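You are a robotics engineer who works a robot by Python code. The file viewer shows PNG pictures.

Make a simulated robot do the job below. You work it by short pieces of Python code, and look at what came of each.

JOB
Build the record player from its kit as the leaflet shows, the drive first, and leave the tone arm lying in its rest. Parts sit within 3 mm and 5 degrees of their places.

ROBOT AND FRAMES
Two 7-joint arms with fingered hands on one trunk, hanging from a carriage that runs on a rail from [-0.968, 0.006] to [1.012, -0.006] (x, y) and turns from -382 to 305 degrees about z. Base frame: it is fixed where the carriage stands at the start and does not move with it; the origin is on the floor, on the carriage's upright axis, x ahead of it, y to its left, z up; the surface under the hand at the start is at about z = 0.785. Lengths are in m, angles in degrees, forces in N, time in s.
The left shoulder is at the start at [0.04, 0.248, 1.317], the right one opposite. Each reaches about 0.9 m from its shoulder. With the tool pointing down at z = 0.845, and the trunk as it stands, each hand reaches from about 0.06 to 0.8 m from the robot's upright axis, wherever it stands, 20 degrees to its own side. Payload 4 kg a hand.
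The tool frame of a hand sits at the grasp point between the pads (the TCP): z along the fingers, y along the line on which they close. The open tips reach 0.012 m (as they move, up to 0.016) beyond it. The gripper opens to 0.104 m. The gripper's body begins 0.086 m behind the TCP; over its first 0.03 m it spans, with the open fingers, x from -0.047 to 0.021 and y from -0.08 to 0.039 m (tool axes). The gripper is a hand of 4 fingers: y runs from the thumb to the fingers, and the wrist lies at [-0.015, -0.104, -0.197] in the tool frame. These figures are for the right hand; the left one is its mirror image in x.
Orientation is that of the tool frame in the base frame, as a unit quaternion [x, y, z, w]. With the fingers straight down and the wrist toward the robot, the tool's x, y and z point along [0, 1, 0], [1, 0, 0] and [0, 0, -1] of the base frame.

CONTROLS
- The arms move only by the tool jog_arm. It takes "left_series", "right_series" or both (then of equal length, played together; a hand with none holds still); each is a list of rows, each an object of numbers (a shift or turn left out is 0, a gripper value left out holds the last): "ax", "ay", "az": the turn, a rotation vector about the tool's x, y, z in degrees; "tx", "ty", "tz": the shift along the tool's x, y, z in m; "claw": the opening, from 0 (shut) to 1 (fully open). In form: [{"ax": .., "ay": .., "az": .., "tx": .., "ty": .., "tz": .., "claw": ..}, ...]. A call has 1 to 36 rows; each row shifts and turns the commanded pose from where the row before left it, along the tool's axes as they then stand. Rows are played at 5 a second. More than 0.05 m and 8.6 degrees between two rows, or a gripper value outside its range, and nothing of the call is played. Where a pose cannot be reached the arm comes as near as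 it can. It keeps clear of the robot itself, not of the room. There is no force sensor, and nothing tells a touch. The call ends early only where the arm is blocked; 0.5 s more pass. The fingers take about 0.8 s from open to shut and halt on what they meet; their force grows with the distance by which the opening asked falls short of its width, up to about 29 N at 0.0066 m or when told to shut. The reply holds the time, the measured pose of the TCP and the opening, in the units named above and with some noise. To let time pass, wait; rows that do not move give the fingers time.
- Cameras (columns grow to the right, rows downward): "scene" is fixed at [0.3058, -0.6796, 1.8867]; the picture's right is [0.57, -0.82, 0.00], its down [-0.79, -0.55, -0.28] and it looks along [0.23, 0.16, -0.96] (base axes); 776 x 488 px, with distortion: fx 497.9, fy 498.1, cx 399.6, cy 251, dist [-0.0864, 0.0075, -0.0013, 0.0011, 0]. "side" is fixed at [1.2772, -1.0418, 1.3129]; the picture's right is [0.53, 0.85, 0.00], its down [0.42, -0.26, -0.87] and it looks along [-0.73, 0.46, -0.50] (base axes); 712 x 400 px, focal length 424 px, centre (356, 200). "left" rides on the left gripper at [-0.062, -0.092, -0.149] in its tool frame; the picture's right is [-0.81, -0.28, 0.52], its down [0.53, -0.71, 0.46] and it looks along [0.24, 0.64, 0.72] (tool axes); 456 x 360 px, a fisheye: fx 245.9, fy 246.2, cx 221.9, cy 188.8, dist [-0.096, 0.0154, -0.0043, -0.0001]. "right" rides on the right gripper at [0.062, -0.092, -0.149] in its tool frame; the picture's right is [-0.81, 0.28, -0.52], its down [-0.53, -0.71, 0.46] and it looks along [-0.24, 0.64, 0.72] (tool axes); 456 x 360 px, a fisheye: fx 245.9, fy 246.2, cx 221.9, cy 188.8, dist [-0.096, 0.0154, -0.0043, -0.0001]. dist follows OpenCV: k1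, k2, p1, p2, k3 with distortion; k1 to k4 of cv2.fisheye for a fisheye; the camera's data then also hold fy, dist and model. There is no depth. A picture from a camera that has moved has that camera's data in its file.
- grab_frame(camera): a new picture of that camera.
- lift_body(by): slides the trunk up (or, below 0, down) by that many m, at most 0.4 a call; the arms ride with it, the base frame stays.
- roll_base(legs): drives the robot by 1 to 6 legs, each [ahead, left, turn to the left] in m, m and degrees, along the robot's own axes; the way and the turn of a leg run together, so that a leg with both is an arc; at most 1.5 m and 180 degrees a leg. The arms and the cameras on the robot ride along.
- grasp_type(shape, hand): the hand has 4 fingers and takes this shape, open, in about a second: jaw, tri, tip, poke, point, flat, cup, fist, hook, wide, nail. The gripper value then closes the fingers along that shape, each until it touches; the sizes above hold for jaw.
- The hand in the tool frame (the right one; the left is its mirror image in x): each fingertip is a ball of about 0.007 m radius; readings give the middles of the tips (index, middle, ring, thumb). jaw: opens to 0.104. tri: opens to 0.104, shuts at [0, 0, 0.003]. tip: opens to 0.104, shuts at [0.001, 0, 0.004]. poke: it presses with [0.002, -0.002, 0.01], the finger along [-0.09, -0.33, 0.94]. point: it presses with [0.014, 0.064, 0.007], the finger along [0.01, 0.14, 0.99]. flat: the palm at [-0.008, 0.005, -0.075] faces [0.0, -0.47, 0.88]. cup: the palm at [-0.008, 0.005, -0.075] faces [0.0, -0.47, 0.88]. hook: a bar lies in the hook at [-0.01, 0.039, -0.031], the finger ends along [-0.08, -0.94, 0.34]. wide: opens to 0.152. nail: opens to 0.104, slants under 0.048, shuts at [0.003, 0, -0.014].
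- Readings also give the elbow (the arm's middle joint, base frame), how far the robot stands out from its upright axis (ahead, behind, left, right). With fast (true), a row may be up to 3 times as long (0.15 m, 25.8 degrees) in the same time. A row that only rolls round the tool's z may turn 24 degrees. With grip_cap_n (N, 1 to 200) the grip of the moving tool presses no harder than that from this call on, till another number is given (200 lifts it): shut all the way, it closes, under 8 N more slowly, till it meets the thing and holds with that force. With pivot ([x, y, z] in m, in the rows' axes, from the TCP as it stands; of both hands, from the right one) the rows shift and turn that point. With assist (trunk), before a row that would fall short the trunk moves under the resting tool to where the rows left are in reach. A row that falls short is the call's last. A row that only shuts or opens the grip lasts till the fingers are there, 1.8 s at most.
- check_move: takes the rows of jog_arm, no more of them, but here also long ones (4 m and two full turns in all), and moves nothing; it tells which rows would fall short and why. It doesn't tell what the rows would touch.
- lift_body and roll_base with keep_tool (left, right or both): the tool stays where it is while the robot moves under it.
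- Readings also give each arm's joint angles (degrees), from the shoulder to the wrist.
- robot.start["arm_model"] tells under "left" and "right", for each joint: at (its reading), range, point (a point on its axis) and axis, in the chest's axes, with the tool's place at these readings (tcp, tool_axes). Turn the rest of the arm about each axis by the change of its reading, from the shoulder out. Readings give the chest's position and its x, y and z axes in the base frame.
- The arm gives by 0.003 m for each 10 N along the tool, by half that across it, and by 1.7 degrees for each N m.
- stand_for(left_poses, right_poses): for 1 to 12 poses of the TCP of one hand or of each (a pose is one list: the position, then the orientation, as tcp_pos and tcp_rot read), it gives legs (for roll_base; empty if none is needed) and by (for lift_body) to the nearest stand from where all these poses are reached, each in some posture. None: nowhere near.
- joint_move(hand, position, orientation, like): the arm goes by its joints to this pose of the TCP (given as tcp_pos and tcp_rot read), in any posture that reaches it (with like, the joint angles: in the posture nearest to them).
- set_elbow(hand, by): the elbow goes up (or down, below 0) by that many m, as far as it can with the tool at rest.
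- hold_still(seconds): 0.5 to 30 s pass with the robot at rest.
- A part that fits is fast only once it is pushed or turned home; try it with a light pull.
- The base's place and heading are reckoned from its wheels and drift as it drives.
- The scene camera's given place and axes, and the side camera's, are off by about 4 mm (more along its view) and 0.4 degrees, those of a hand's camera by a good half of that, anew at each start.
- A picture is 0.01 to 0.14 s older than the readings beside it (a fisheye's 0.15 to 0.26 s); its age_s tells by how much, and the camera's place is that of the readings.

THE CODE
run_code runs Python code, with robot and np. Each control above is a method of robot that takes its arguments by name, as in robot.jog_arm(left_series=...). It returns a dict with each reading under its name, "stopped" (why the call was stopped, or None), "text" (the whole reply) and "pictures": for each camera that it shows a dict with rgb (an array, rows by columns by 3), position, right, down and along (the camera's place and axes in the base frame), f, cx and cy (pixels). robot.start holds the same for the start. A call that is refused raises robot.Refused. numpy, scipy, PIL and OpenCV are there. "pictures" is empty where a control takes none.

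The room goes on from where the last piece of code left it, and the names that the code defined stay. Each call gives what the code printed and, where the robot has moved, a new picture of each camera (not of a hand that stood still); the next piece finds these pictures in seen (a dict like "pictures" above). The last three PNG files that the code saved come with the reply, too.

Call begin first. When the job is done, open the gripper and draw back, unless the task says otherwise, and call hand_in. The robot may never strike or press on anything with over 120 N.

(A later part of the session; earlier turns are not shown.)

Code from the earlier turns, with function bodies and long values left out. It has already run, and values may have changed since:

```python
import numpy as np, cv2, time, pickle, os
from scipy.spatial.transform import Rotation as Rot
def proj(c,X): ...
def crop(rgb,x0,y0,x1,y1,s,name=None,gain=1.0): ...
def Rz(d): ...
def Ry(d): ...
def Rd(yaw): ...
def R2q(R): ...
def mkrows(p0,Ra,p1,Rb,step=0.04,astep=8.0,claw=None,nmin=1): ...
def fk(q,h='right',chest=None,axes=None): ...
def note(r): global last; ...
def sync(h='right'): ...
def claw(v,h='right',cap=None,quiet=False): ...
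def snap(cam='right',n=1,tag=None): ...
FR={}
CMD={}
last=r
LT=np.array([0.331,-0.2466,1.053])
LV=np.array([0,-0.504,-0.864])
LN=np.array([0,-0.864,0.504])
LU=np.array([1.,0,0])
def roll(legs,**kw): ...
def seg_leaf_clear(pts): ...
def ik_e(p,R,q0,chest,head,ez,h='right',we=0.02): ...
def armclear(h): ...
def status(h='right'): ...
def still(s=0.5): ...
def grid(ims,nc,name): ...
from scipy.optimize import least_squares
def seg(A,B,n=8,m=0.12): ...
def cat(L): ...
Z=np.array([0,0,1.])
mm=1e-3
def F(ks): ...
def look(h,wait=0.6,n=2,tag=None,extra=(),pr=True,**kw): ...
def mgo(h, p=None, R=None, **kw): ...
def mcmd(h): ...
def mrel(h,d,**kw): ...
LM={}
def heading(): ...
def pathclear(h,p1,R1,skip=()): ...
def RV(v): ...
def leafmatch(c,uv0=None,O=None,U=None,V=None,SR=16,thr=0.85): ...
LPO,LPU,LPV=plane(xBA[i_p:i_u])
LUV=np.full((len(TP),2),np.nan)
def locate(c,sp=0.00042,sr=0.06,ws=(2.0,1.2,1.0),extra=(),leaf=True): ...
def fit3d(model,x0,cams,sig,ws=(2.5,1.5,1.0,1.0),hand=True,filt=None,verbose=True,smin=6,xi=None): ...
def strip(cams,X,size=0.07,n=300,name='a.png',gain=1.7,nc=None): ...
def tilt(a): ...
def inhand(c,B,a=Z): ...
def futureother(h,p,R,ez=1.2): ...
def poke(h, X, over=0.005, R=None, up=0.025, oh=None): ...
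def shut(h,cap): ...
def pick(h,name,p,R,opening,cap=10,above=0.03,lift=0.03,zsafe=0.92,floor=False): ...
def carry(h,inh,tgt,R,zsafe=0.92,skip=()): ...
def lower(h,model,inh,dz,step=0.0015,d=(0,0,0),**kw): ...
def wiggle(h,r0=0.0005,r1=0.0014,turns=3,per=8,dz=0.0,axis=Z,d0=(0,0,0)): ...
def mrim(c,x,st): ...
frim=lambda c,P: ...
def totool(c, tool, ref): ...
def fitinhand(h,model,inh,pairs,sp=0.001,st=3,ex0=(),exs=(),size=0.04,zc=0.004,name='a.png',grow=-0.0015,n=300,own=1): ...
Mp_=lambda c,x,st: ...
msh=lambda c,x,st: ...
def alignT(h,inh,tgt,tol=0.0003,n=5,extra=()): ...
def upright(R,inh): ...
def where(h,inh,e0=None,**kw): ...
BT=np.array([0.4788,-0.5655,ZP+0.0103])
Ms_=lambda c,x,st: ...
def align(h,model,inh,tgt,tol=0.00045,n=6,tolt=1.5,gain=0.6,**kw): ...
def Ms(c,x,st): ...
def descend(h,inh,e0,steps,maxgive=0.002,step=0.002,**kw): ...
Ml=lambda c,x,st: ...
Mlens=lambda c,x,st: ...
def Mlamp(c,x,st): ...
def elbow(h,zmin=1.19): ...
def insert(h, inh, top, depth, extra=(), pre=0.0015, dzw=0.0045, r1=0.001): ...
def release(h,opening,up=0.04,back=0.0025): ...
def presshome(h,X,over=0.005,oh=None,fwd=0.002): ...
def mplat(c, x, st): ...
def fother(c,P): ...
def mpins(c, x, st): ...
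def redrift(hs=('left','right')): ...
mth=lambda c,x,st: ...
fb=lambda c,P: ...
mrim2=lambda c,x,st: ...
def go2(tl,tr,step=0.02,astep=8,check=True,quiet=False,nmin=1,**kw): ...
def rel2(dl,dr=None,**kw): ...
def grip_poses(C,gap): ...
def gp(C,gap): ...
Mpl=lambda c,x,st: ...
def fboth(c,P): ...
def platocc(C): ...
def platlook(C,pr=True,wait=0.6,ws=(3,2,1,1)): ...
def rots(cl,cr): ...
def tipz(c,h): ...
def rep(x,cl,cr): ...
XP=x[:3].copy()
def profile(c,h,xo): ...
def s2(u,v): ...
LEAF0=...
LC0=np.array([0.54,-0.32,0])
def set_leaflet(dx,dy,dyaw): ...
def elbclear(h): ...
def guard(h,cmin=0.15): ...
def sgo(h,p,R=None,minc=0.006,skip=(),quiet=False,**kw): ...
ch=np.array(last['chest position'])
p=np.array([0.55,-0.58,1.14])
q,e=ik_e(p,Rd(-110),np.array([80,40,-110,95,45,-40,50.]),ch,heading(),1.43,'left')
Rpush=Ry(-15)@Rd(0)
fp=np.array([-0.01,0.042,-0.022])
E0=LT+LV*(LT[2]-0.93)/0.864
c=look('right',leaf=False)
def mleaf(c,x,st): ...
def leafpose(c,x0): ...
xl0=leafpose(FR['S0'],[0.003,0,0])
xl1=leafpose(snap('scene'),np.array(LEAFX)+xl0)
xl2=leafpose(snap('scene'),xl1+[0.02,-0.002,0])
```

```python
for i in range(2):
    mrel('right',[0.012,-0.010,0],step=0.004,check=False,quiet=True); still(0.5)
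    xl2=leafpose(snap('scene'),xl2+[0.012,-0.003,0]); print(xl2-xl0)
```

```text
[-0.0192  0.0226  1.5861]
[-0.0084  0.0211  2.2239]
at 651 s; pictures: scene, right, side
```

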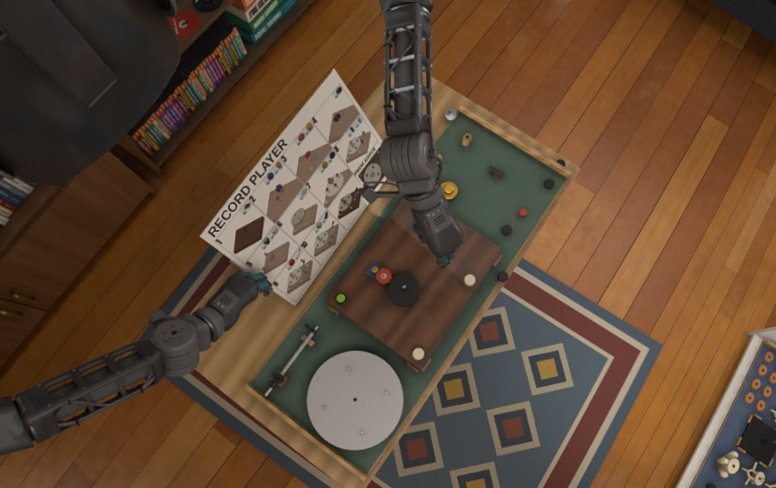

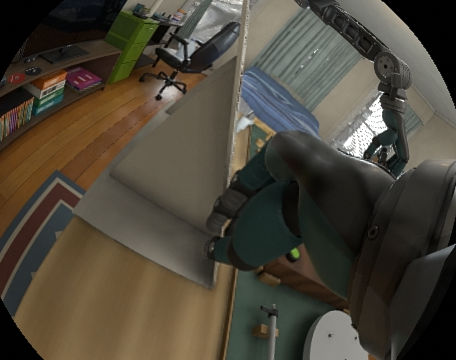

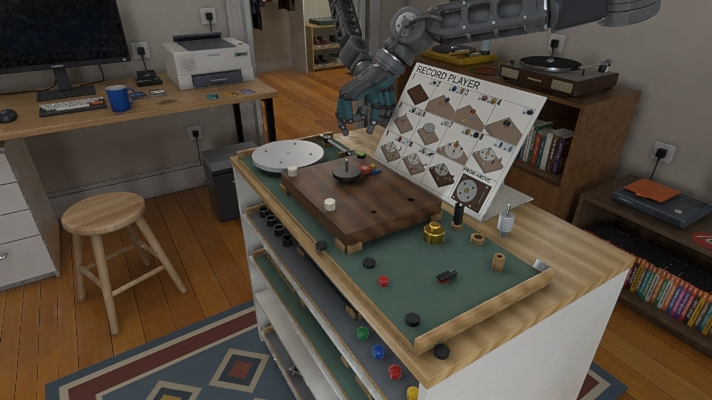

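```python
set_leaflet(*(xl2-xl0))
mrel('right',[-0.05,0,0],step=0.01,quiet=True,check=False)
sgo('right',[0.17,-0.48,0.97],Rd(-30)); sgo('right',[0.17,-0.58,0.97],Rd(-90))
BETA=60
def hookR(ang,beta=BETA):
    o=np.array([np.cos(np.radians(ang)),np.sin(np.radians(ang)),0]); b=np.radians(beta)
    z=-o*np.cos(b)-Z*np.sin(b); y=o*np.sin(b)-Z*np.cos(b); return np.c_[np.cross(y,z),y,z],o
TIPH=np.array([0,0.0352,0.0042])
def hookpose(C,ang,r,z,beta=BETA):
    R,o=hookR(ang,beta); return np.r_[np.asarray(C)[:2],z]+r*o-R@TIPH,R
rng=np.random.default_rng(1); ch=np.array(last['chest position']); print(ch)
for h,a0 in(('left',0),('right',180)):
    seen_=[]
    for t in range(10):
        q0=np.array([75,20,-100,80,rng.uniform(-150,150),rng.uniform(-80,80),rng.uniform(-160,160)])
        out=[]
        for C,ang,r,z in((XP,48,0.109,0.807),(XP,48,0.096,0.90),(BT,25,0.096,0.90),(BT,25,0.11,0.85)):
            q0,e=ik_e(*hookpose(C,ang+a0,r,z),q0,ch*[1,1,0]+[0,0,1.317],heading(),1.24,h,we=0.004); pts=fk(q0,h,ch*[1,1,0]+[0,0,1.317],last['chest axes'])[2]
            out.append((np.round(q0).astype(int).tolist(),round(e,3),round(pts[3][2],2),round(seg_leaf_clear(pts[1:]),3)))
            if e>0.003: break
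        key=tuple(np.round(np.array(out[0][0])[4:]/40))
        if key not in seen_ and out[0][1]<0.003: seen_.append(key); print(h); [print('    ',*o) for o in out]
```

```text
R t 655.4 pos [ 0.1717 -0.4832  0.9687] err [ 1.7 -3.2 -1.3] rot [-0.2 -0.1  0. ] w 0.0042 q [95, 60, -123, 109, 98, -26, -23] chz 1.339 elbz 1.3357 clr 0.320 
R t 658.1 pos [ 0.169  -0.5795  0.9687] err [-1.   0.5 -1.3] rot [ 0.  -0.2 -0.1] w 0.0042 q [80, 49, -106, 102, 39, -52, 75] chz 1.3525 elbz 1.3027 clr 0.317 
[ 0.3839 -0.003   1.3525]
left
     [78, -16, -132, 40, -65, 64, 12] 0.0 1.23 0.208
     [78, -7, -103, 51, -90, 80, 18] 0.0 1.24 0.22
     [74, 39, -95, 93, -104, 82, -8] 0.0 1.24 0.212
     [75, 38, -105, 90, -104, 74, -8] 0.0 1.24 0.213
left
     [77, -16, -129, 40, 112, -65, -168] 0.0 1.23 0.206
     [77, -7, -101, 51, 88, -81, -162] 0.0 1.24 0.217
     [105, 26, -139, 102, 90, -54, -168] 0.049 1.37 0.234
at 658 s; pictures: scene, right, side
```

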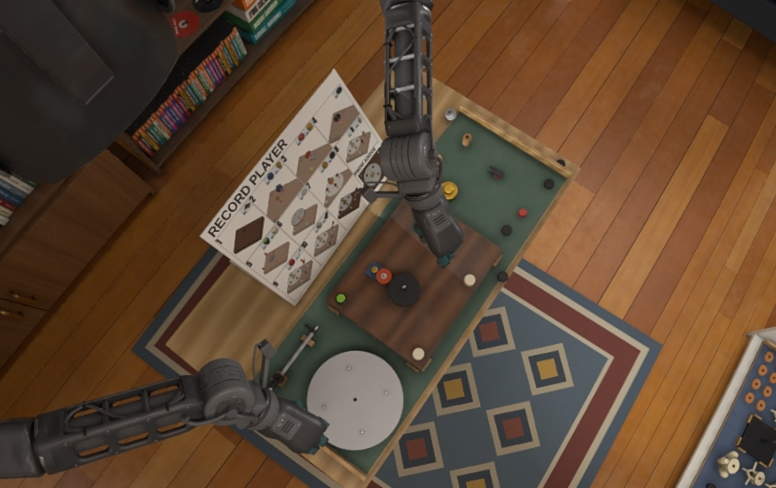

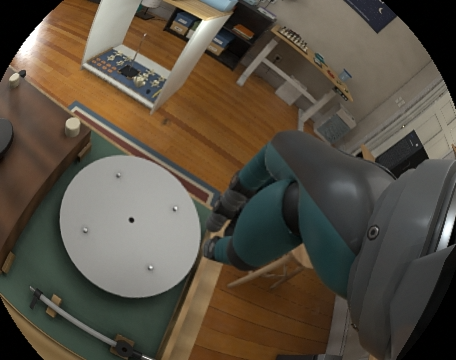

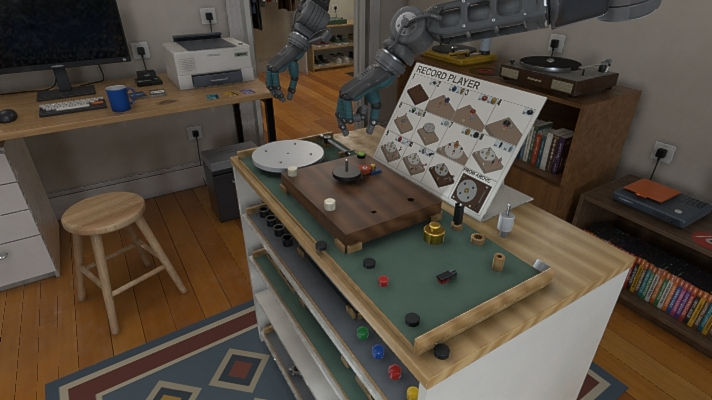

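```python
WAY=((XP,48,0.11,0.807),(XP,48,0.096,0.895),(BT,25,0.096,0.895),(BT,25,0.112,0.85))
def shoulder(h,bx,hd,cz): return np.array([bx,-0.002,cz])+Rz(hd)@np.array([0.04,0.2483 if h=='left' else -0.2483,0])
res=[]
for bx in(0.28,0.31,0.34,0.385):
  for hd in(-91,-83,-75,-68):
    for cz in(1.27,1.30,1.33):
        d=[np.linalg.norm((lambda p,R:p+R@np.array([0.015 if h=='left' else -0.015,-0.104,-0.197]))(*hookpose(C,ang+a0,r,z))-shoulder(h,bx,hd,cz)) for h,a0 in(('left',0),('right',180)) for C,ang,r,z in WAY]
        res.append((round(max(d),3),bx,hd,cz))
res.sort(); print(res[:4]); print([r for r in res if r[3]==1.30][:3])
for _,bx,hd,cz in [r for r in res if r[3]==1.30][:1]:
    ch=np.array([bx,-0.002,cz]); QH={}
    for h,a0,seeds in(('left',0,[[78,-10,-120,50,-70,64,12]]),('right',180,[[70,20,-100,50,-60,60,-20],[70,20,-100,50,100,-60,160],[70,20,-100,50,-100,60,30]])):
        for q0 in seeds:
            q0=np.array(q0,float); print(h)
            for C,ang,r,z in WAY:
                q0,e=ik_e(*hookpose(C,ang+a0,r,z),q0,ch,hd,1.23,h,we=0.004); pts=fk(q0,h,ch,Rz(hd).T)[2]
                print('    ',np.round(q0),round(e,3),pts[3].round(2),round(seg_leaf_clear(pts[1:]),3))
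```

```text
[(np.float64(0.644), 0.31, -83, 1.27), (np.float64(0.646), 0.34, -83, 1.27), (np.float64(0.649), 0.28, -75, 1.27), (np.float64(0.651), 0.28, -83, 1.27)]
[(np.float64(0.655), 0.31, -83, 1.3), (np.float64(0.657), 0.34, -83, 1.3), (np.float64(0.66), 0.28, -83, 1.3)]
left
     [  80.  -13. -128.   48.  -70.   65.    9.] 0.0 [ 0.5  -0.32  1.23] 0.198
     [  78.   -6. -101.   55.  -92.   82.   13.] 0.0 [ 0.54 -0.33  1.23] 0.198
     [  76.   36.  -95.   87. -103.   83.  -19.] 0.0 [ 0.76 -0.26  1.23] 0.184
     [  77.   36. -104.   84. -102.   75.  -20.] 0.0 [ 0.76 -0.26  1.23] 0.181
right
     [  80.   16. -125.   41.  -74.   56. -105.] 0.0 [ 0.04 -0.39  1.23] 0.343
     [  78.   28.  -95.   59. -101.   74.  -96.] 0.0 [-0.02 -0.38  1.23] 0.371
     [ 78.   2. -99.  53. -99.  79. -54.] 0.0 [ 0.13 -0.38  1.23] 0.298
     [  80.   -1. -112.   47.  -89.   70.  -57.] 0.0 [ 0.14 -0.38  1.23] 0.29
right
     [  76.   18. -114.   41.   96.  -60.   76.] 0.0 [ 0.03 -0.38  1.21] 0.342
     [ 77.  28. -94.  59.  78. -75.  83.] 0.0 [-0.02 -0.38  1.23] 0.37
     [ 78.   2. -99.  53.  81. -79. 126.] 0.0 [ 0.13 -0.38  1.23] 0.298
     [  80.   -1. -112.   47.   91.  -70.  123.] 0.0 [ 0.14 -0.38  1.23] 0.29
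right
     [  80.   15. -127.   41.  -72.   56. -105.] 0.0 [ 0.04 -0.39  1.23] 0.343
     [  77.   28.  -95.   59. -102.   74.  -97.] 0.0 [-0.02 -0.38  1.23] 0.37
     [ 78.   2. -99.  53. -99.  79. -54.] 0.0 [ 0.13 -0.38  1.23] 0.298
     [  80.   -1. -112.   47.  -89.   70.  -57.] 0.0 [ 0.14 -0.38  1.23] 0.29
at 658 s; pictures: none, as the robot has not moved
```

```python
note(robot.lift_body(by=0.2)); sync('left'); sync('right')
roll([[0.0,-0.074,0],[0,0,8]])
for h in('left','right'):
    note(robot.grasp_type(shape='tri',hand=h)); claw(0.55,h,cap=200,quiet=True)
ch=np.array(last['chest position']); dzt=ch[2]-1.29; print(ch,heading())
for h,a0,q0,r in(('left',0,[78,-6,-101,55,-92,82,13],0.14),('right',180,[77,28,-94,59,78,-75,83],0.115)):
    p,R=hookpose(XP,48+a0,r,0.88+dzt); q,e=ik_e(p,R,np.array(q0,float),ch,heading(),1.245+dzt,h,we=0.004); print(np.round(q),e)
    note(robot.joint_move(hand=h,position=[float(v) for v in p],orientation=R2q(R),like=[float(v) for v in q])); CMD[h]=(p,R); status(h)
note(robot.lift_body(by=float(-dzt+0.0)))
for h in('left','right'): CMD[h]=(CMD[h][0]-dzt*Z,CMD[h][1]); status(h)
```

```text
None [0.3782, -0.0008, -91.0] -> [0.3129, -0.0043, -83.2] [0.3106, -0.0018, 1.5486] [[0.1184, -0.993, 0.0], [0.993, 0.1184, 0.0], [0.0, 0.0, 1.0]]
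[0.1772, -0.6033, 1.169] [0.998, 0.069, 0.001, 0.001]
[ 0.3106 -0.0018  1.5486] -83.2004597469207
[  84.    2. -109.   70.  -87.   76.   20.] 1.9952614643388898e-09
L t 671.8 pos [ 0.3102 -0.5317  1.1597] err [ 0.  -1.4 -0.1] rot [ 0.1  0.1 -0.1] w 0.0568 q [84, 2, -109, 71, -86, 76, 20] chz 1.5462 elbz 1.5038 clr 0.392 
[  83.   25. -108.   53.   90.  -68.   80.] 3.0392883328311123e-07
R t 673.8 pos [ 0.1791 -0.6767  1.16  ] err [1.6 0.9 0.2] rot [ 0.1  0.4 -0.3] w 0.0561 q [80, 25, -102, 53, 85, -70, 80] chz 1.5507 elbz 1.4902 clr 0.553 
L t 677.6 pos [ 0.3109 -0.5302  0.9017] err [0.7 0.1 0.5] rot [0.  0.2 0.1] w 0.0568 q [83, 2, -108, 70, -87, 77, 20] chz 1.2923 elbz 1.2431 clr 0.210 
R t 677.6 pos [ 0.1779 -0.6761  0.9023] err [0.4 1.5 1.1] rot [-0.1  0.3 -0. ] w 0.0561 q [81, 25, -103, 54, 86, -70, 80] chz 1.2923 elbz 1.238 clr 0.365
at 678 s; pictures: scene, right, left, side
```

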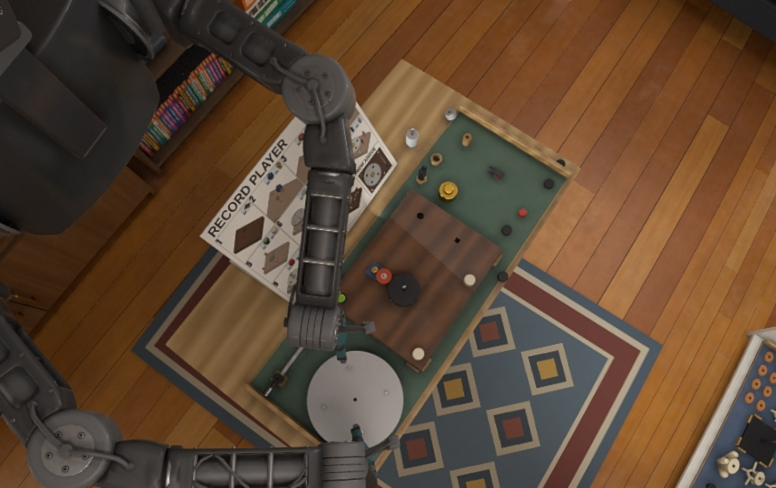

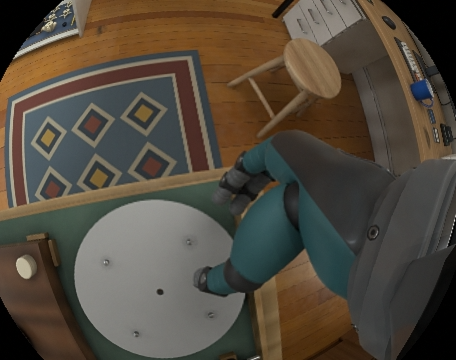

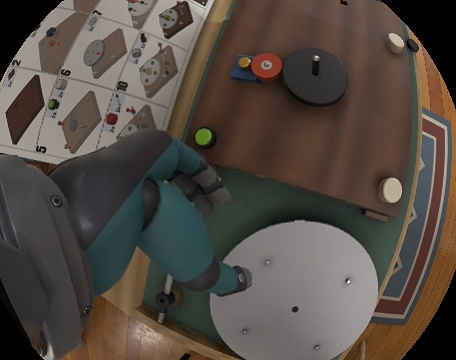

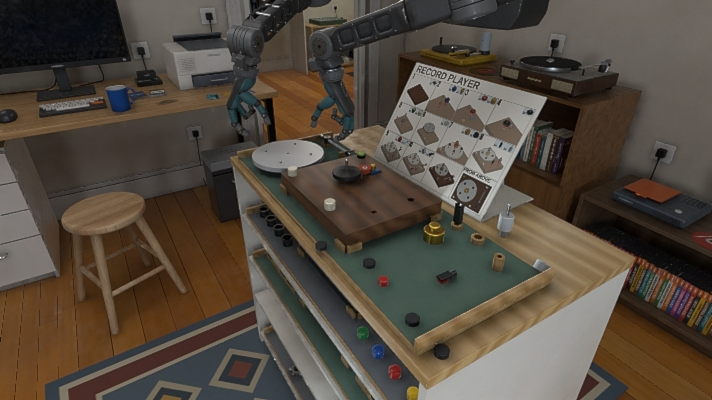

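```python
def releaf(frames):
    for c in frames: locate(c,leaf=False)
    for it in range(2):
        ob=[(c,leafmatch(c,LUV,LPO,LPU,LPV,SR=12)) for c in frames]; x0=np.array(LEAFX)
        def f(x):
            set_leaflet(*x); return np.concatenate([(proj(c,np.array([LPO+LUV[i,0]*LPU+LUV[i,1]*LPV for i,u in lo]))-np.array([u for i,u in lo])).ravel() for c,lo in ob if lo])
        s=least_squares(f,x0,x_scale=[0.001,0.001,0.2],loss='cauchy',f_scale=0.4); set_leaflet(*s.x); print(s.x,len(s.fun)//2,np.median(abs(s.fun)))
cl=look('left',leaf=False); cr=look('right',wait=0,leaf=False); LFR=[cl]; releaf(LFR)
x,cl,cr=platlook(XP); XP=x[:3].copy()
eL=cl['tool'][0]-cl['cmd'][0]; eR=cr['tool'][0]-cr['cmd'][0]
def hp(C,ang,r,z,dz=0): 
    (a,Ra),(b,Rb)=hookpose(C,ang,r,z+dz),hookpose(C,ang+180,r,z-dz); return (a-eL,Ra),(b-eR,Rb)
def tipw(c,h):
    p,R=c['tool']; T=np.array([p+R@np.array(last[h+'_fingertips'][i]) for i in(0,1)]); return T
def platlook(C,wait=0.6,ws=(3,2,1,1),t0=(0,0)):
    ex=platocc(C); cl=look('left',wait=wait,pr=False,extra=ex); cr=look('right',wait=0,pr=False,extra=ex)
    x=fit3d(Mpl,np.r_[C,t0],[cl,cr],[3*mm]*3+[2,2],filt=fboth,ws=ws,verbose=False)
    gl=cl['tool'][0]-cl['cmd'][0]-eL; gr=cr['tool'][0]-cr['cmd'][0]-eR; T=np.vstack([tipw(cl,'left'),tipw(cr,'right')])
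    print('platter',x[:3],x[3:].round(1),'giveL',(gl*1e3).round(1),'R',(gr*1e3).round(1),'tip r',(np.linalg.norm(T[:,:2]-x[:2],axis=1)*1e3).round(1),'below top',((x[2]-T[:,2])*1e3).round(1),cl['q'][:2],cr['q'][:2])
    return x,cl,cr
LM.pop('platter')
go2(*hp(XP,48,0.111,0.86),step=0.015,quiet=True); go2(*hp(XP,48,0.111,0.83),step=0.008)
x,cl,cr=platlook(XP); eL=cl['tool'][0]-cl['cmd'][0]; eR=cr['tool'][0]-cr['cmd'][0]
go2(*hp(XP,48,0.1105,0.808),step=0.004)
x,cl,cr=platlook(XP)
```

```text
l281 tool [ 0.3112 -0.5295  0.902 ] -cmd [0.99 0.83 0.75] [0.13 0.12 0.  ] -avg [0.84 0.14 0.  ] q (863, 0, 0.08)
r282 tool [ 0.1778 -0.6772  0.902 ] -cmd [0.24 0.4  0.77] [-0.04  0.26 -0.08] -avg [0.45 0.4  0.05] q (220, 0, 0.06)
[-0.0103  0.0217  2.2326] 46 0.0742186128360558
[-0.0103  0.0217  2.2329] 46 0.08008246262515684
platter [ 0.2353 -0.6131  0.8288] [-0. -0.] give out L 1.5 R 0.6 z 1.3 0.9 tips [[[-9, 36, 5], [0, -36, 3]], [[9, 35, 4], [-1, -36, 3]]] (810, 46, 0.09) (154, 0, 0.05)
L t 681.2 pos [ 0.2887 -0.5533  0.85  ] err [-1.1 -0.7 -0.5] rot [0.2 0.2 0.1] w 0.0568 q [72, -5, -100, 53, -99, 80, 12] chz 1.2896 elbz 1.1835 clr 0.158 
R t 681.2 pos [ 0.1808 -0.6757  0.8505] err [ 0.9 -0.7  0.2] rot [-0.1  0.3 -0. ] w 0.0561 q [76, 22, -103, 47, 85, -66, 78] chz 1.2896 elbz 1.2075 clr 0.345 
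platter [ 0.2354 -0.6132  0.8286] [-0.2 -0.2] giveL [-1.3 -0.4 -0.6] R [ 0.8 -1.  -0.8] tip r [110.7 110.4 112.1 112.1] below top [-0.  -1.1 -1.  -1. ] (630, 41) (97, 0)
L t 683.2 pos [ 0.2902 -0.5518  0.8283] err [-0.5  0.8 -0.8] rot [0.2 0.2 0.1] w 0.0568 q [66, -6, -94, 50, -107, 81, 10] chz 1.2897 elbz 1.1567 clr 0.133 
R t 683.2 pos [ 0.1811 -0.6744  0.8289] err [ 1.7 -0.8 -0.2] rot [-0.1  0.3 -0. ] w 0.0561 q [73, 20, -103, 43, 85, -64, 77] chz 1.2897 elbz 1.1938 clr 0.337 
platter [ 0.2354 -0.6136  0.8283] [ 0.  -0.2] giveL [ 0.5  0.9 -0.1] R [-0.3 -0.5 -0.2] tip r [112.6 112.3 111.7 111.9] below top [21.2 20.1 20.1 20.1] (549, 34) (32, 0)
at 684 s; pictures: scene, right, left, side
```

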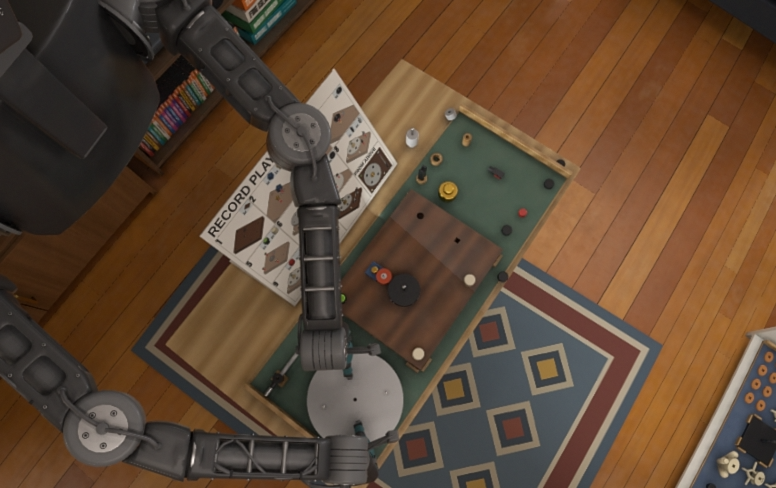

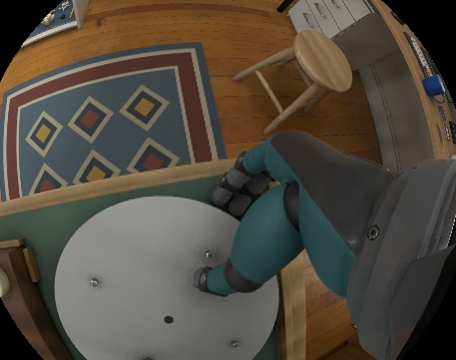

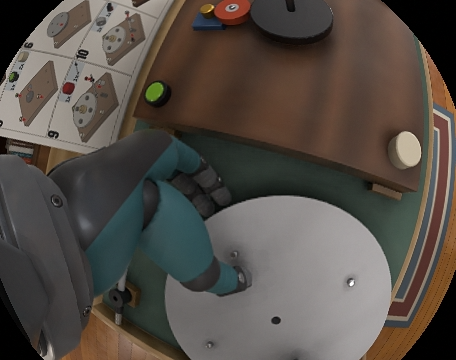

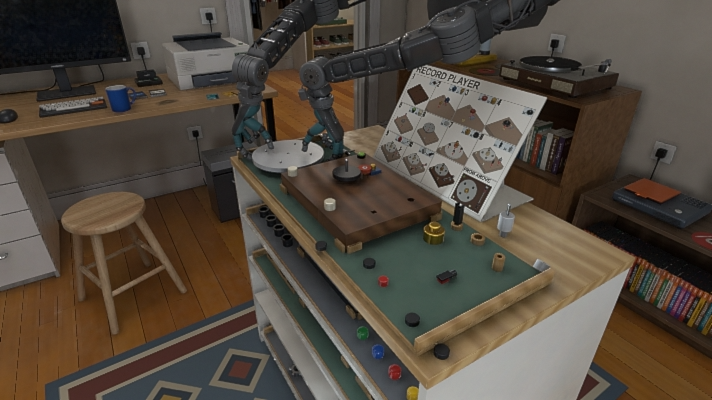

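```python
import inspect, os
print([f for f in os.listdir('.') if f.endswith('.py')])
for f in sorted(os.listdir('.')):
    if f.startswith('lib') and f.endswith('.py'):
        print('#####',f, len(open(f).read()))
print(status())
```

```text
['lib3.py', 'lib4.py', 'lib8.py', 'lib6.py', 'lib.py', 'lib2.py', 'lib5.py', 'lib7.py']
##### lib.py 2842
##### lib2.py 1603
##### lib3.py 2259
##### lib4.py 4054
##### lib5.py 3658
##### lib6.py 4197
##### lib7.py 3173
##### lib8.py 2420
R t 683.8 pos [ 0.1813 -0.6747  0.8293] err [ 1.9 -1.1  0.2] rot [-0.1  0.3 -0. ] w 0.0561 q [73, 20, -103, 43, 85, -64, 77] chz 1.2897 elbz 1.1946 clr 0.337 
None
at 684 s; pictures: none, as the robot has not moved
```

```python
print(TIPH)
x,cl,cr=platlook(XP)
sc=snap('scene'); sd=snap('side')
grid([cl['rgb'],cr['rgb']],2,'a.png')
crop(sc['rgb'],150,50,650,450,2,'b.png'); crop(sd['rgb'],0,0,712,400,1.6,'c.png')
status('left'); status('right'); print(last['left_fingertips'],last['right_fingertips'])
```

```text
[0.     0.0352 0.0042]
platter [ 0.2354 -0.6136  0.8282] [ 0.1 -0.1] giveL [ 0.7  0.7 -0.1] R [-0.5 -0.7  0.1] tip r [112.7 112.3 111.9 112.2] below top [21.  19.9 19.7 19.7] (546, 34) (32, 0)
L t 684.4 pos [ 0.2907 -0.5522  0.8285] err [-0.   0.4 -0.6] rot [0.  0.2 0.1] w 0.0568 q [66, -6, -94, 50, -107, 81, 10] chz 1.2897 elbz 1.1567 clr 0.133 
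R t 684.4 pos [ 0.1812 -0.6747  0.8293] err [ 1.8 -1.1  0.2] rot [-0.1  0.3 -0. ] w 0.0561 q [74, 20, -103, 43, 85, -64, 77] chz 1.2897 elbz 1.1946 clr 0.337 
[[-0.0088, 0.036, 0.0046], [0.0092, 0.0351, 0.0039], [0.0244, -0.0072, -0.055], [-0.0002, -0.0362, 0.0032]] [[0.009, 0.0354, 0.0037], [-0.009, 0.0356, 0.0036], [-0.0249, -0.0071, -0.0563], [-0.0009, -0.0356, 0.0029]]
at 684 s; pictures: scene, side, a.png, b.png, c.png
```

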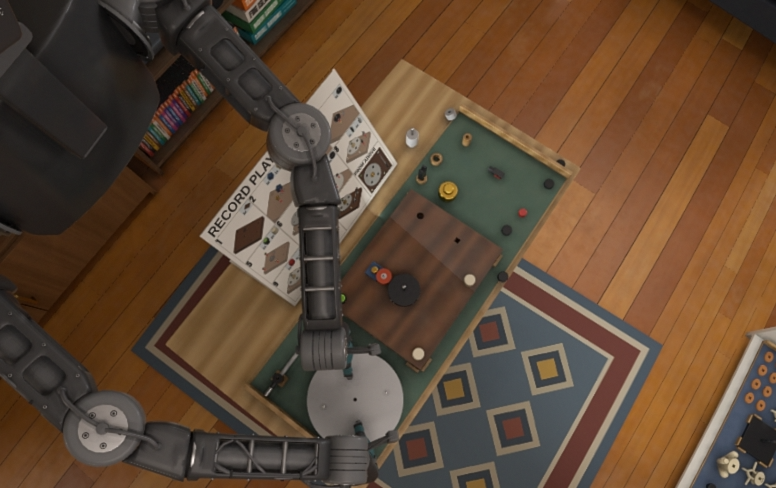

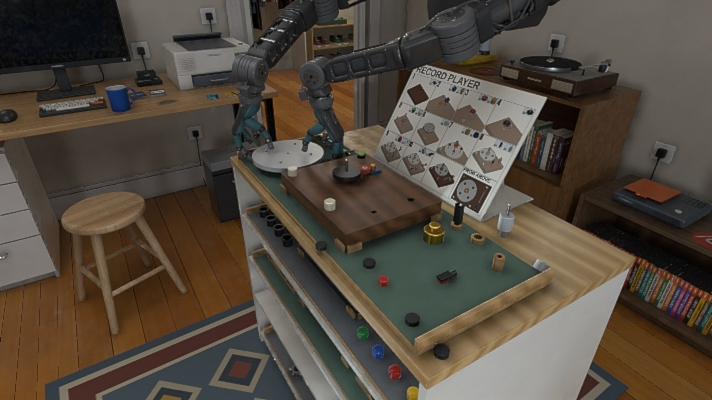

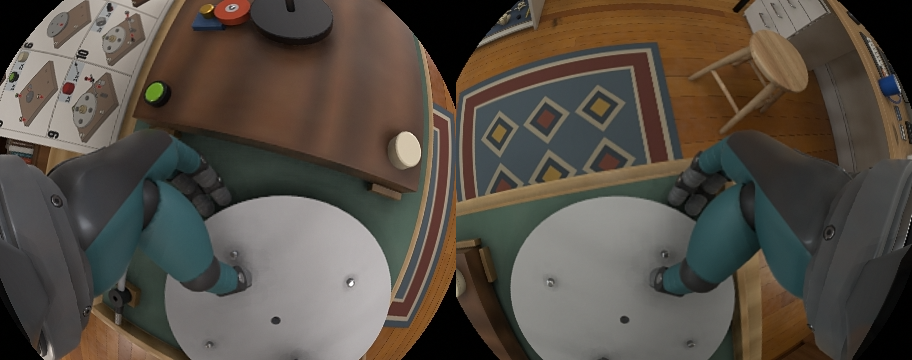

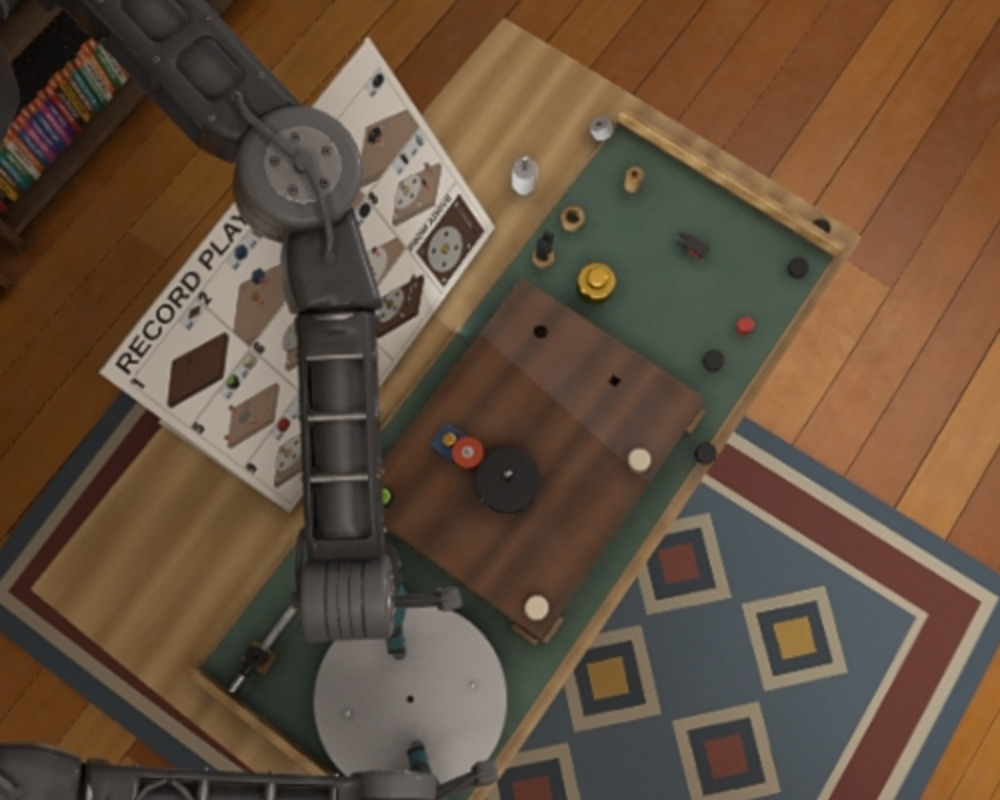

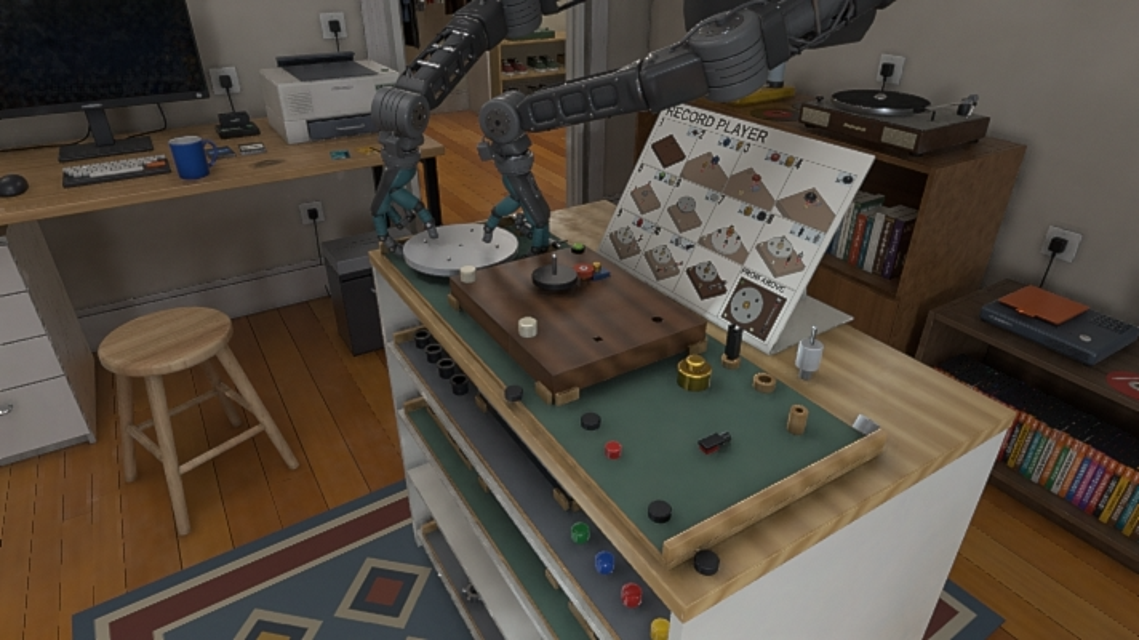

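```python
elbow('left',1.21)
print(elbclear('left'),armclear('left'))
XP=np.array([0.2354,-0.6135,0.8284])
for r_ in (0.104,0.100):
    go2(*hp(XP,48,r_,0.807),step=0.003,quiet=True); x,cl,cr=platlook(XP)
print(last['left_fingertips'][:2],last['right_fingertips'][:2])
```

```text
L t 685.7 pos [ 0.2896 -0.5531  0.8284] err [-1.1 -0.5 -0.7] rot [0.  0.2 0.1] w 0.0568 q [78, -9, -118, 50, -81, 69, 11] chz 1.2911 elbz 1.2096 clr 0.182 
0.18071555670516282 0.1818780036771746
platter [ 0.2354 -0.6132  0.8285] [-0.1  0.1] giveL [1.4 0.7 1.3] R [-0.7 -0.3  0.5] tip r [106.2 105.7 105.8 106.1] below top [21.  19.9 20.6 20.6] (517, 34) (38, 0)
platter [ 0.2353 -0.6133  0.8286] [-0.1  0. ] giveL [1.5 0.8 0.7] R [-0.9 -0.2  0.3] tip r [102.5 101.9 101.7 102. ] below top [21.6 20.5 20.8 20.8] (479, 33) (42, 0)
[[-0.0088, 0.036, 0.0046], [0.0092, 0.0351, 0.0039]] [[0.009, 0.0354, 0.0037], [-0.009, 0.0356, 0.0036]]
at 689 s; pictures: scene, right, left, side
```

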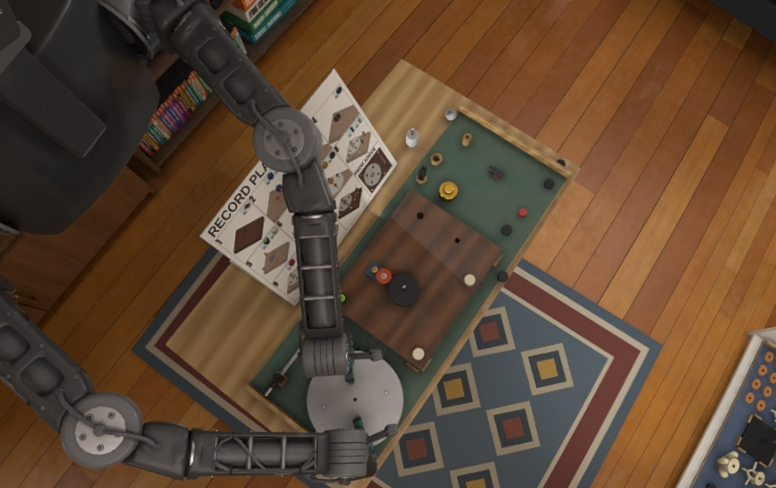

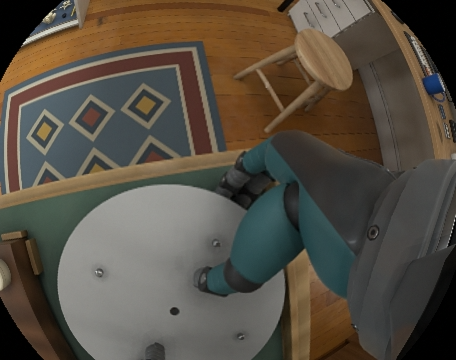

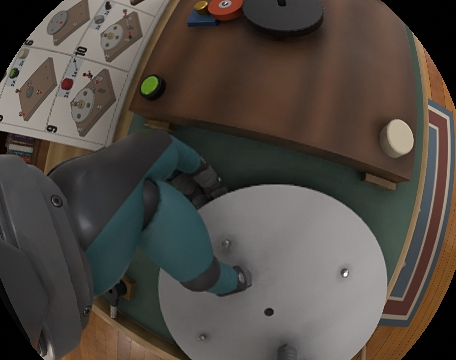

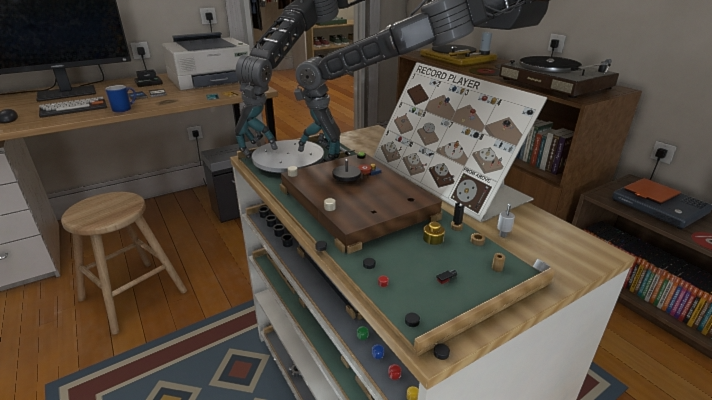

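```python
for r_ in (0.097,0.094,0.092):
    go2(*hp(XP,48,r_,0.8062),step=0.002,quiet=True); x,cl,cr=platlook(XP)
    print(last['left_fingertips'][:2],last['right_fingertips'][:2])
```

```text
platter [ 0.2354 -0.6131  0.8286] [-0.2  0.1] giveL [1.4 0.8 0.8] R [-1.  -0.3  0.2] tip r [99.2 98.7 99.  99.3] below top [22.4 21.2 21.8 21.7] (462, 33) (48, 0)
[[-0.0088, 0.036, 0.0046], [0.0092, 0.0351, 0.0039]] [[0.009, 0.0354, 0.0037], [-0.009, 0.0356, 0.0036]]
platter [ 0.2354 -0.6132  0.8286] [-0.2  0. ] giveL [1.7 1.  0.7] R [-1.  -0.1 -0.6] tip r [96.7 96.1 95.8 96.1] below top [22.5 21.3 22.6 22.5] (468, 33) (50, 0)
[[-0.0088, 0.036, 0.0046], [0.0092, 0.0351, 0.0039]] [[0.009, 0.0354, 0.0037], [-0.009, 0.0356, 0.0036]]
platter [ 0.2355 -0.6131  0.8284] [-0.2 -0.1] giveL [1.5 1.4 0.6] R [-0.3 -0.4 -1. ] tip r [94.7 94.2 93.9 93.9] below top [22.4 21.3 23.9 22.8] (448, 33) (53, 0)
[[-0.0088, 0.036, 0.0046], [0.0092, 0.0351, 0.0039]] [[0.0095, 0.036, 0.0046], [-0.009, 0.0356, 0.0036]]
at 693 s; pictures: scene, right, left, side
```

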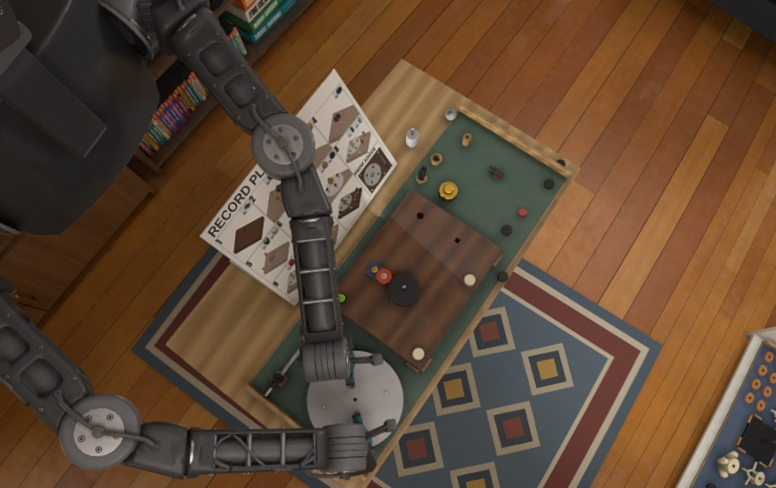

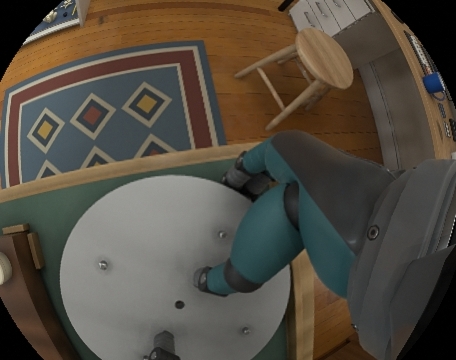

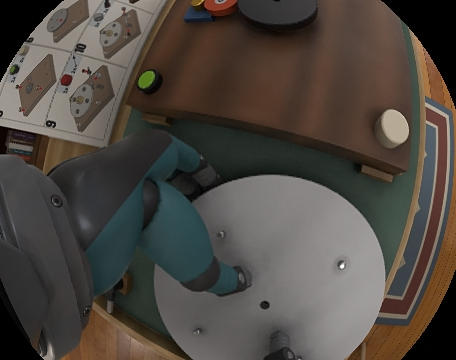

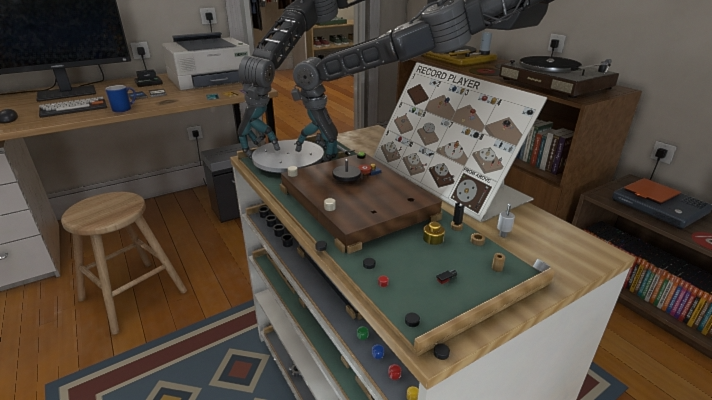

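```python
C_=XP.copy()
for z_ in (0.809,0.812,0.815):
    go2(*hp(XP,48,0.092,z_),step=0.0015,quiet=True); x,cl,cr=platlook(C_); C_=x[:3].copy()
    print(last['left_fingertips'][:2],last['right_fingertips'][:2])
```

```text
platter [ 0.2354 -0.6131  0.8283] [-0.2 -0.1] giveL [ 2.   1.3 -0.6] R [-0.3  0.4 -1.7] tip r [94.9 94.5 94.2 93.3] below top [21.5 19.5 22.1 20.7] (465, 32) (56, 0)
[[-0.0091, 0.0362, 0.0054], [0.0092, 0.0351, 0.0039]] [[0.0086, 0.0371, 0.0043], [-0.009, 0.0356, 0.0036]]
platter [ 0.2349 -0.6121  0.8307] [-2. -2.] giveL [ 1.9  1.9 -0.6] R [-0.6  0.4 -1.8] tip r [95.2 95.2 94.4 93.8] below top [19.5 19.5 20.7 20.2] (474, 32) (69, 0)
[[-0.0096, 0.0358, 0.004], [0.0094, 0.0361, 0.0039]] [[0.009, 0.0362, 0.0038], [-0.009, 0.0356, 0.0036]]
platter [ 0.2341 -0.6116  0.8332] [-3.7 -4.2] giveL [ 1.5  2.1 -1.2] R [-1.   0.3 -1.4] tip r [95.3 94.7 94.6 93.9] below top [19.2 19.4 19.9 19.2] (504, 33) (76, 0)
[[-0.0089, 0.0357, 0.0037], [0.0075, 0.0357, 0.004]] [[0.0083, 0.0364, 0.0038], [-0.009, 0.0356, 0.0036]]
at 697 s; pictures: scene, right, left, side
```

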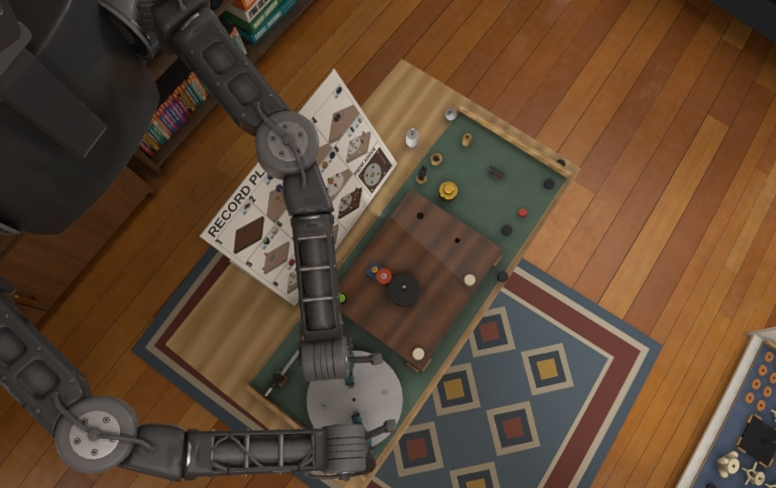

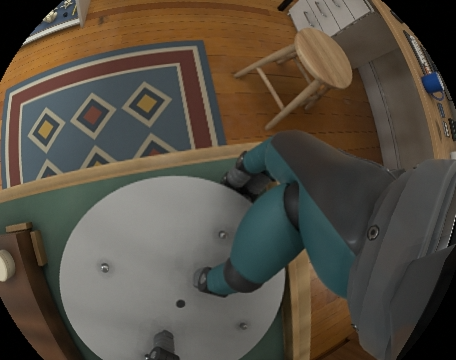

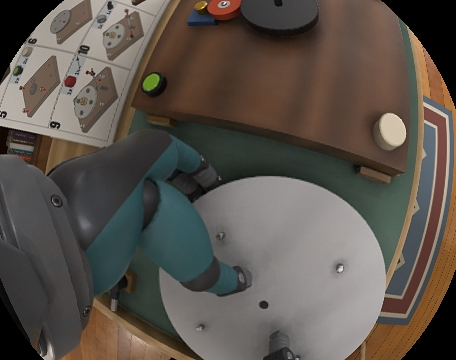

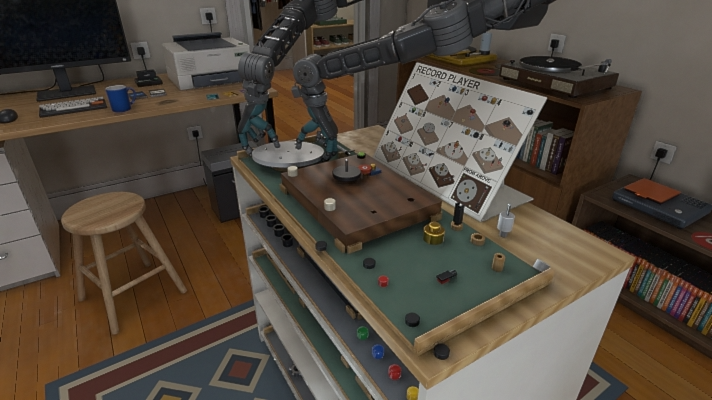

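```python
def hp2(C,ang,r,z,ro=0,dz=0,side=0):
    u=np.array([np.cos(np.radians(ang)),np.sin(np.radians(ang)),0]); Q=RV(u*ro); O=np.r_[np.asarray(C)[:2],z]; v=np.cross(Z,u)
    (a,Ra),(b,Rb)=hookpose(C,ang,r,z+dz),hookpose(C,ang+180,r,z-dz)
    return (O+Q@(a-O)-eL+side*v,Q@Ra),(O+Q@(b-O)-eR+side*v,Q@Rb)
def plat2(x0,ang,wait=0.6):
    x,cl,cr=platlook(x0[:3],wait=wait,t0=x0[3:5]); u=np.array([np.cos(np.radians(ang)),np.sin(np.radians(ang)),0]); v=np.cross(Z,u); n=RV([x[3],x[4],0])@Z
    T=np.vstack([tipw(cl,'left'),tipw(cr,'right')])-x[:3]
    print('   roll %.1f pitch %.1f'%(x[3:5]@u[:2],x[3:5]@v[:2]),'tips v',(T@v*1e3).round(1),'depth',(-T@n*1e3).round(1),[[round(1e3*a,1) for a in t] for t in last['left_fingertips'][:2]+last['right_fingertips'][:2]])
    return x,cl,cr
for ro in (2,4):
    go2(*hp2(XP,48,0.092,0.815,ro),step=0.0015,astep=1,quiet=True); x,cl,cr=plat2(x,48)
```

```text
platter [ 0.2343 -0.6119  0.8333] [-3.8 -4.1] giveL [ 1.6  2.1 -1.4] R [-0.7  0.2 -0.8] tip r [95.  94.9 94.4 92.7] below top [19.7 19.7 20.  20. ] (474, 35) (75, 0)
   roll -5.6 pitch 0.1 tips v [-10.4   7.3  -9.4   7.9] depth [20.5 18.7 20.9 19.3] [[-8.9, 35.3, 3.9], [8.8, 35.8, 4.3], [8.2, 36.4, 4.1], [-9.1, 35.4, 5.4]]
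platter [ 0.2342 -0.6122  0.8334] [-3.9 -4.2] giveL [ 1.4  1.5 -1. ] R [-1.2 -0.2 -1.3] tip r [94.8 95.4 93.8 94. ] below top [19.6 18.5 19.7 19.3] (445, 35) (56, 0)
   roll -5.7 pitch 0.1 tips v [-10.5   7.5  -9.9   7.5] depth [20.4 17.4 20.8 18.7] [[-8.9, 35.2, 3.8], [9.1, 36.1, 3.4], [8.8, 35.2, 3.6], [-8.6, 35.9, 4.0]]
at 700 s; pictures: scene, right, left, side
```

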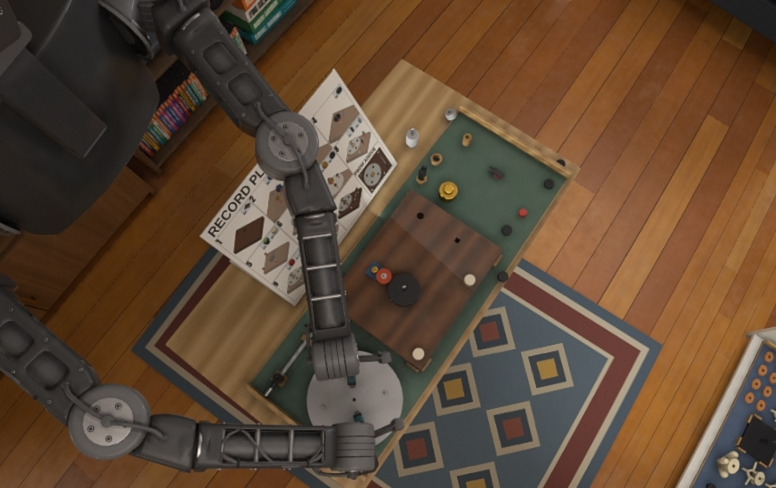

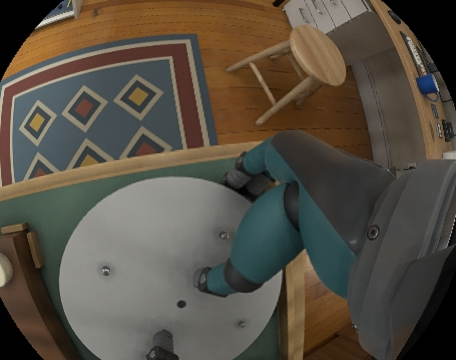

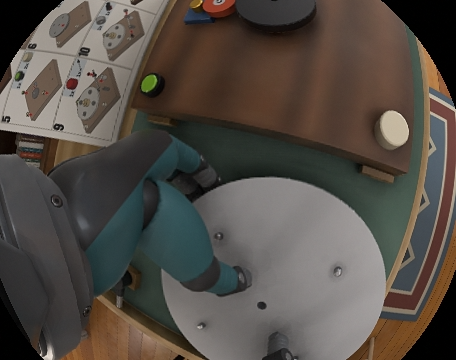

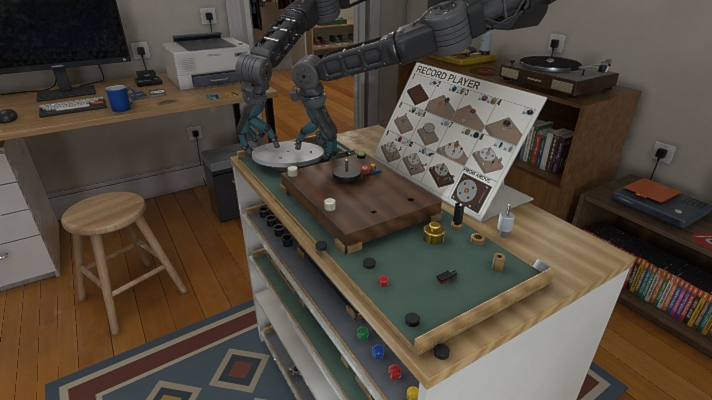

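```python
for ro in (6,8):
    go2(*hp2(XP,48,0.092,0.815,ro),step=0.0015,astep=1,quiet=True); x,cl,cr=plat2(x,48)
sd=snap('side',3); sc=snap('scene',2)
strip([sd,cl,cr],x[:3]-0.01*Z,0.27,520,'a.png',1.5)
status('left');status('right')
```

```text
platter [ 0.2344 -0.6121  0.8335] [-3.9 -4.6] giveL [ 1.2  1.4 -0.5] R [-0.4  0.4 -1. ] tip r [93.8 94.4 92.5 92.6] below top [19.2 18.6 22.  18.6] (416, 36) (47, 0)
   roll -6.0 pitch -0.1 tips v [-10.1   7.5  -9.1   6.4] depth [20.4 18.  22.6 17.6] [[-8.4, 34.8, 3.6], [9.2, 36.1, 4.3], [8.3, 35.7, 5.6], [-7.5, 35.2, 3.9]]
platter [ 0.2356 -0.612   0.8325] [-2.8 -2.9] giveL [ 1.7  1.5 -2. ] R [ 0.1  0.8 -2.5] tip r [94.1 94.1 93.6 93.3] below top [20.5 18.8 21.6 19.5] (394, 35) (39, 0)
   roll -4.0 pitch 0.1 tips v [-9.   8.  -8.9  8. ] depth [20.9 18.  22.3 19. ] [[-7.9, 35.7, 3.8], [9.2, 36.1, 4.3], [8.7, 36.0, 4.2], [-8.4, 35.9, 4.5]]
L t 703.1 pos [ 0.2813 -0.5681  0.8325] err [ 0.7  0.6 -3.4] rot [-0.2 -0.  -0.1] w 0.0562 q [67, -11, -92, 36, -97, 80, -1] chz 1.2908 elbz 1.1701 clr 0.140 
R t 703.1 pos [ 0.1946 -0.6624  0.8328] err [ 0.5 -0.2 -3.1] rot [-0.1 -0.1 -0.1] w 0.0565 q [73, 12, -103, 34, 85, -73, 74] chz 1.2908 elbz 1.1908 clr 0.312
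at 703 s; pictures: scene, right, left, side, a.png
```

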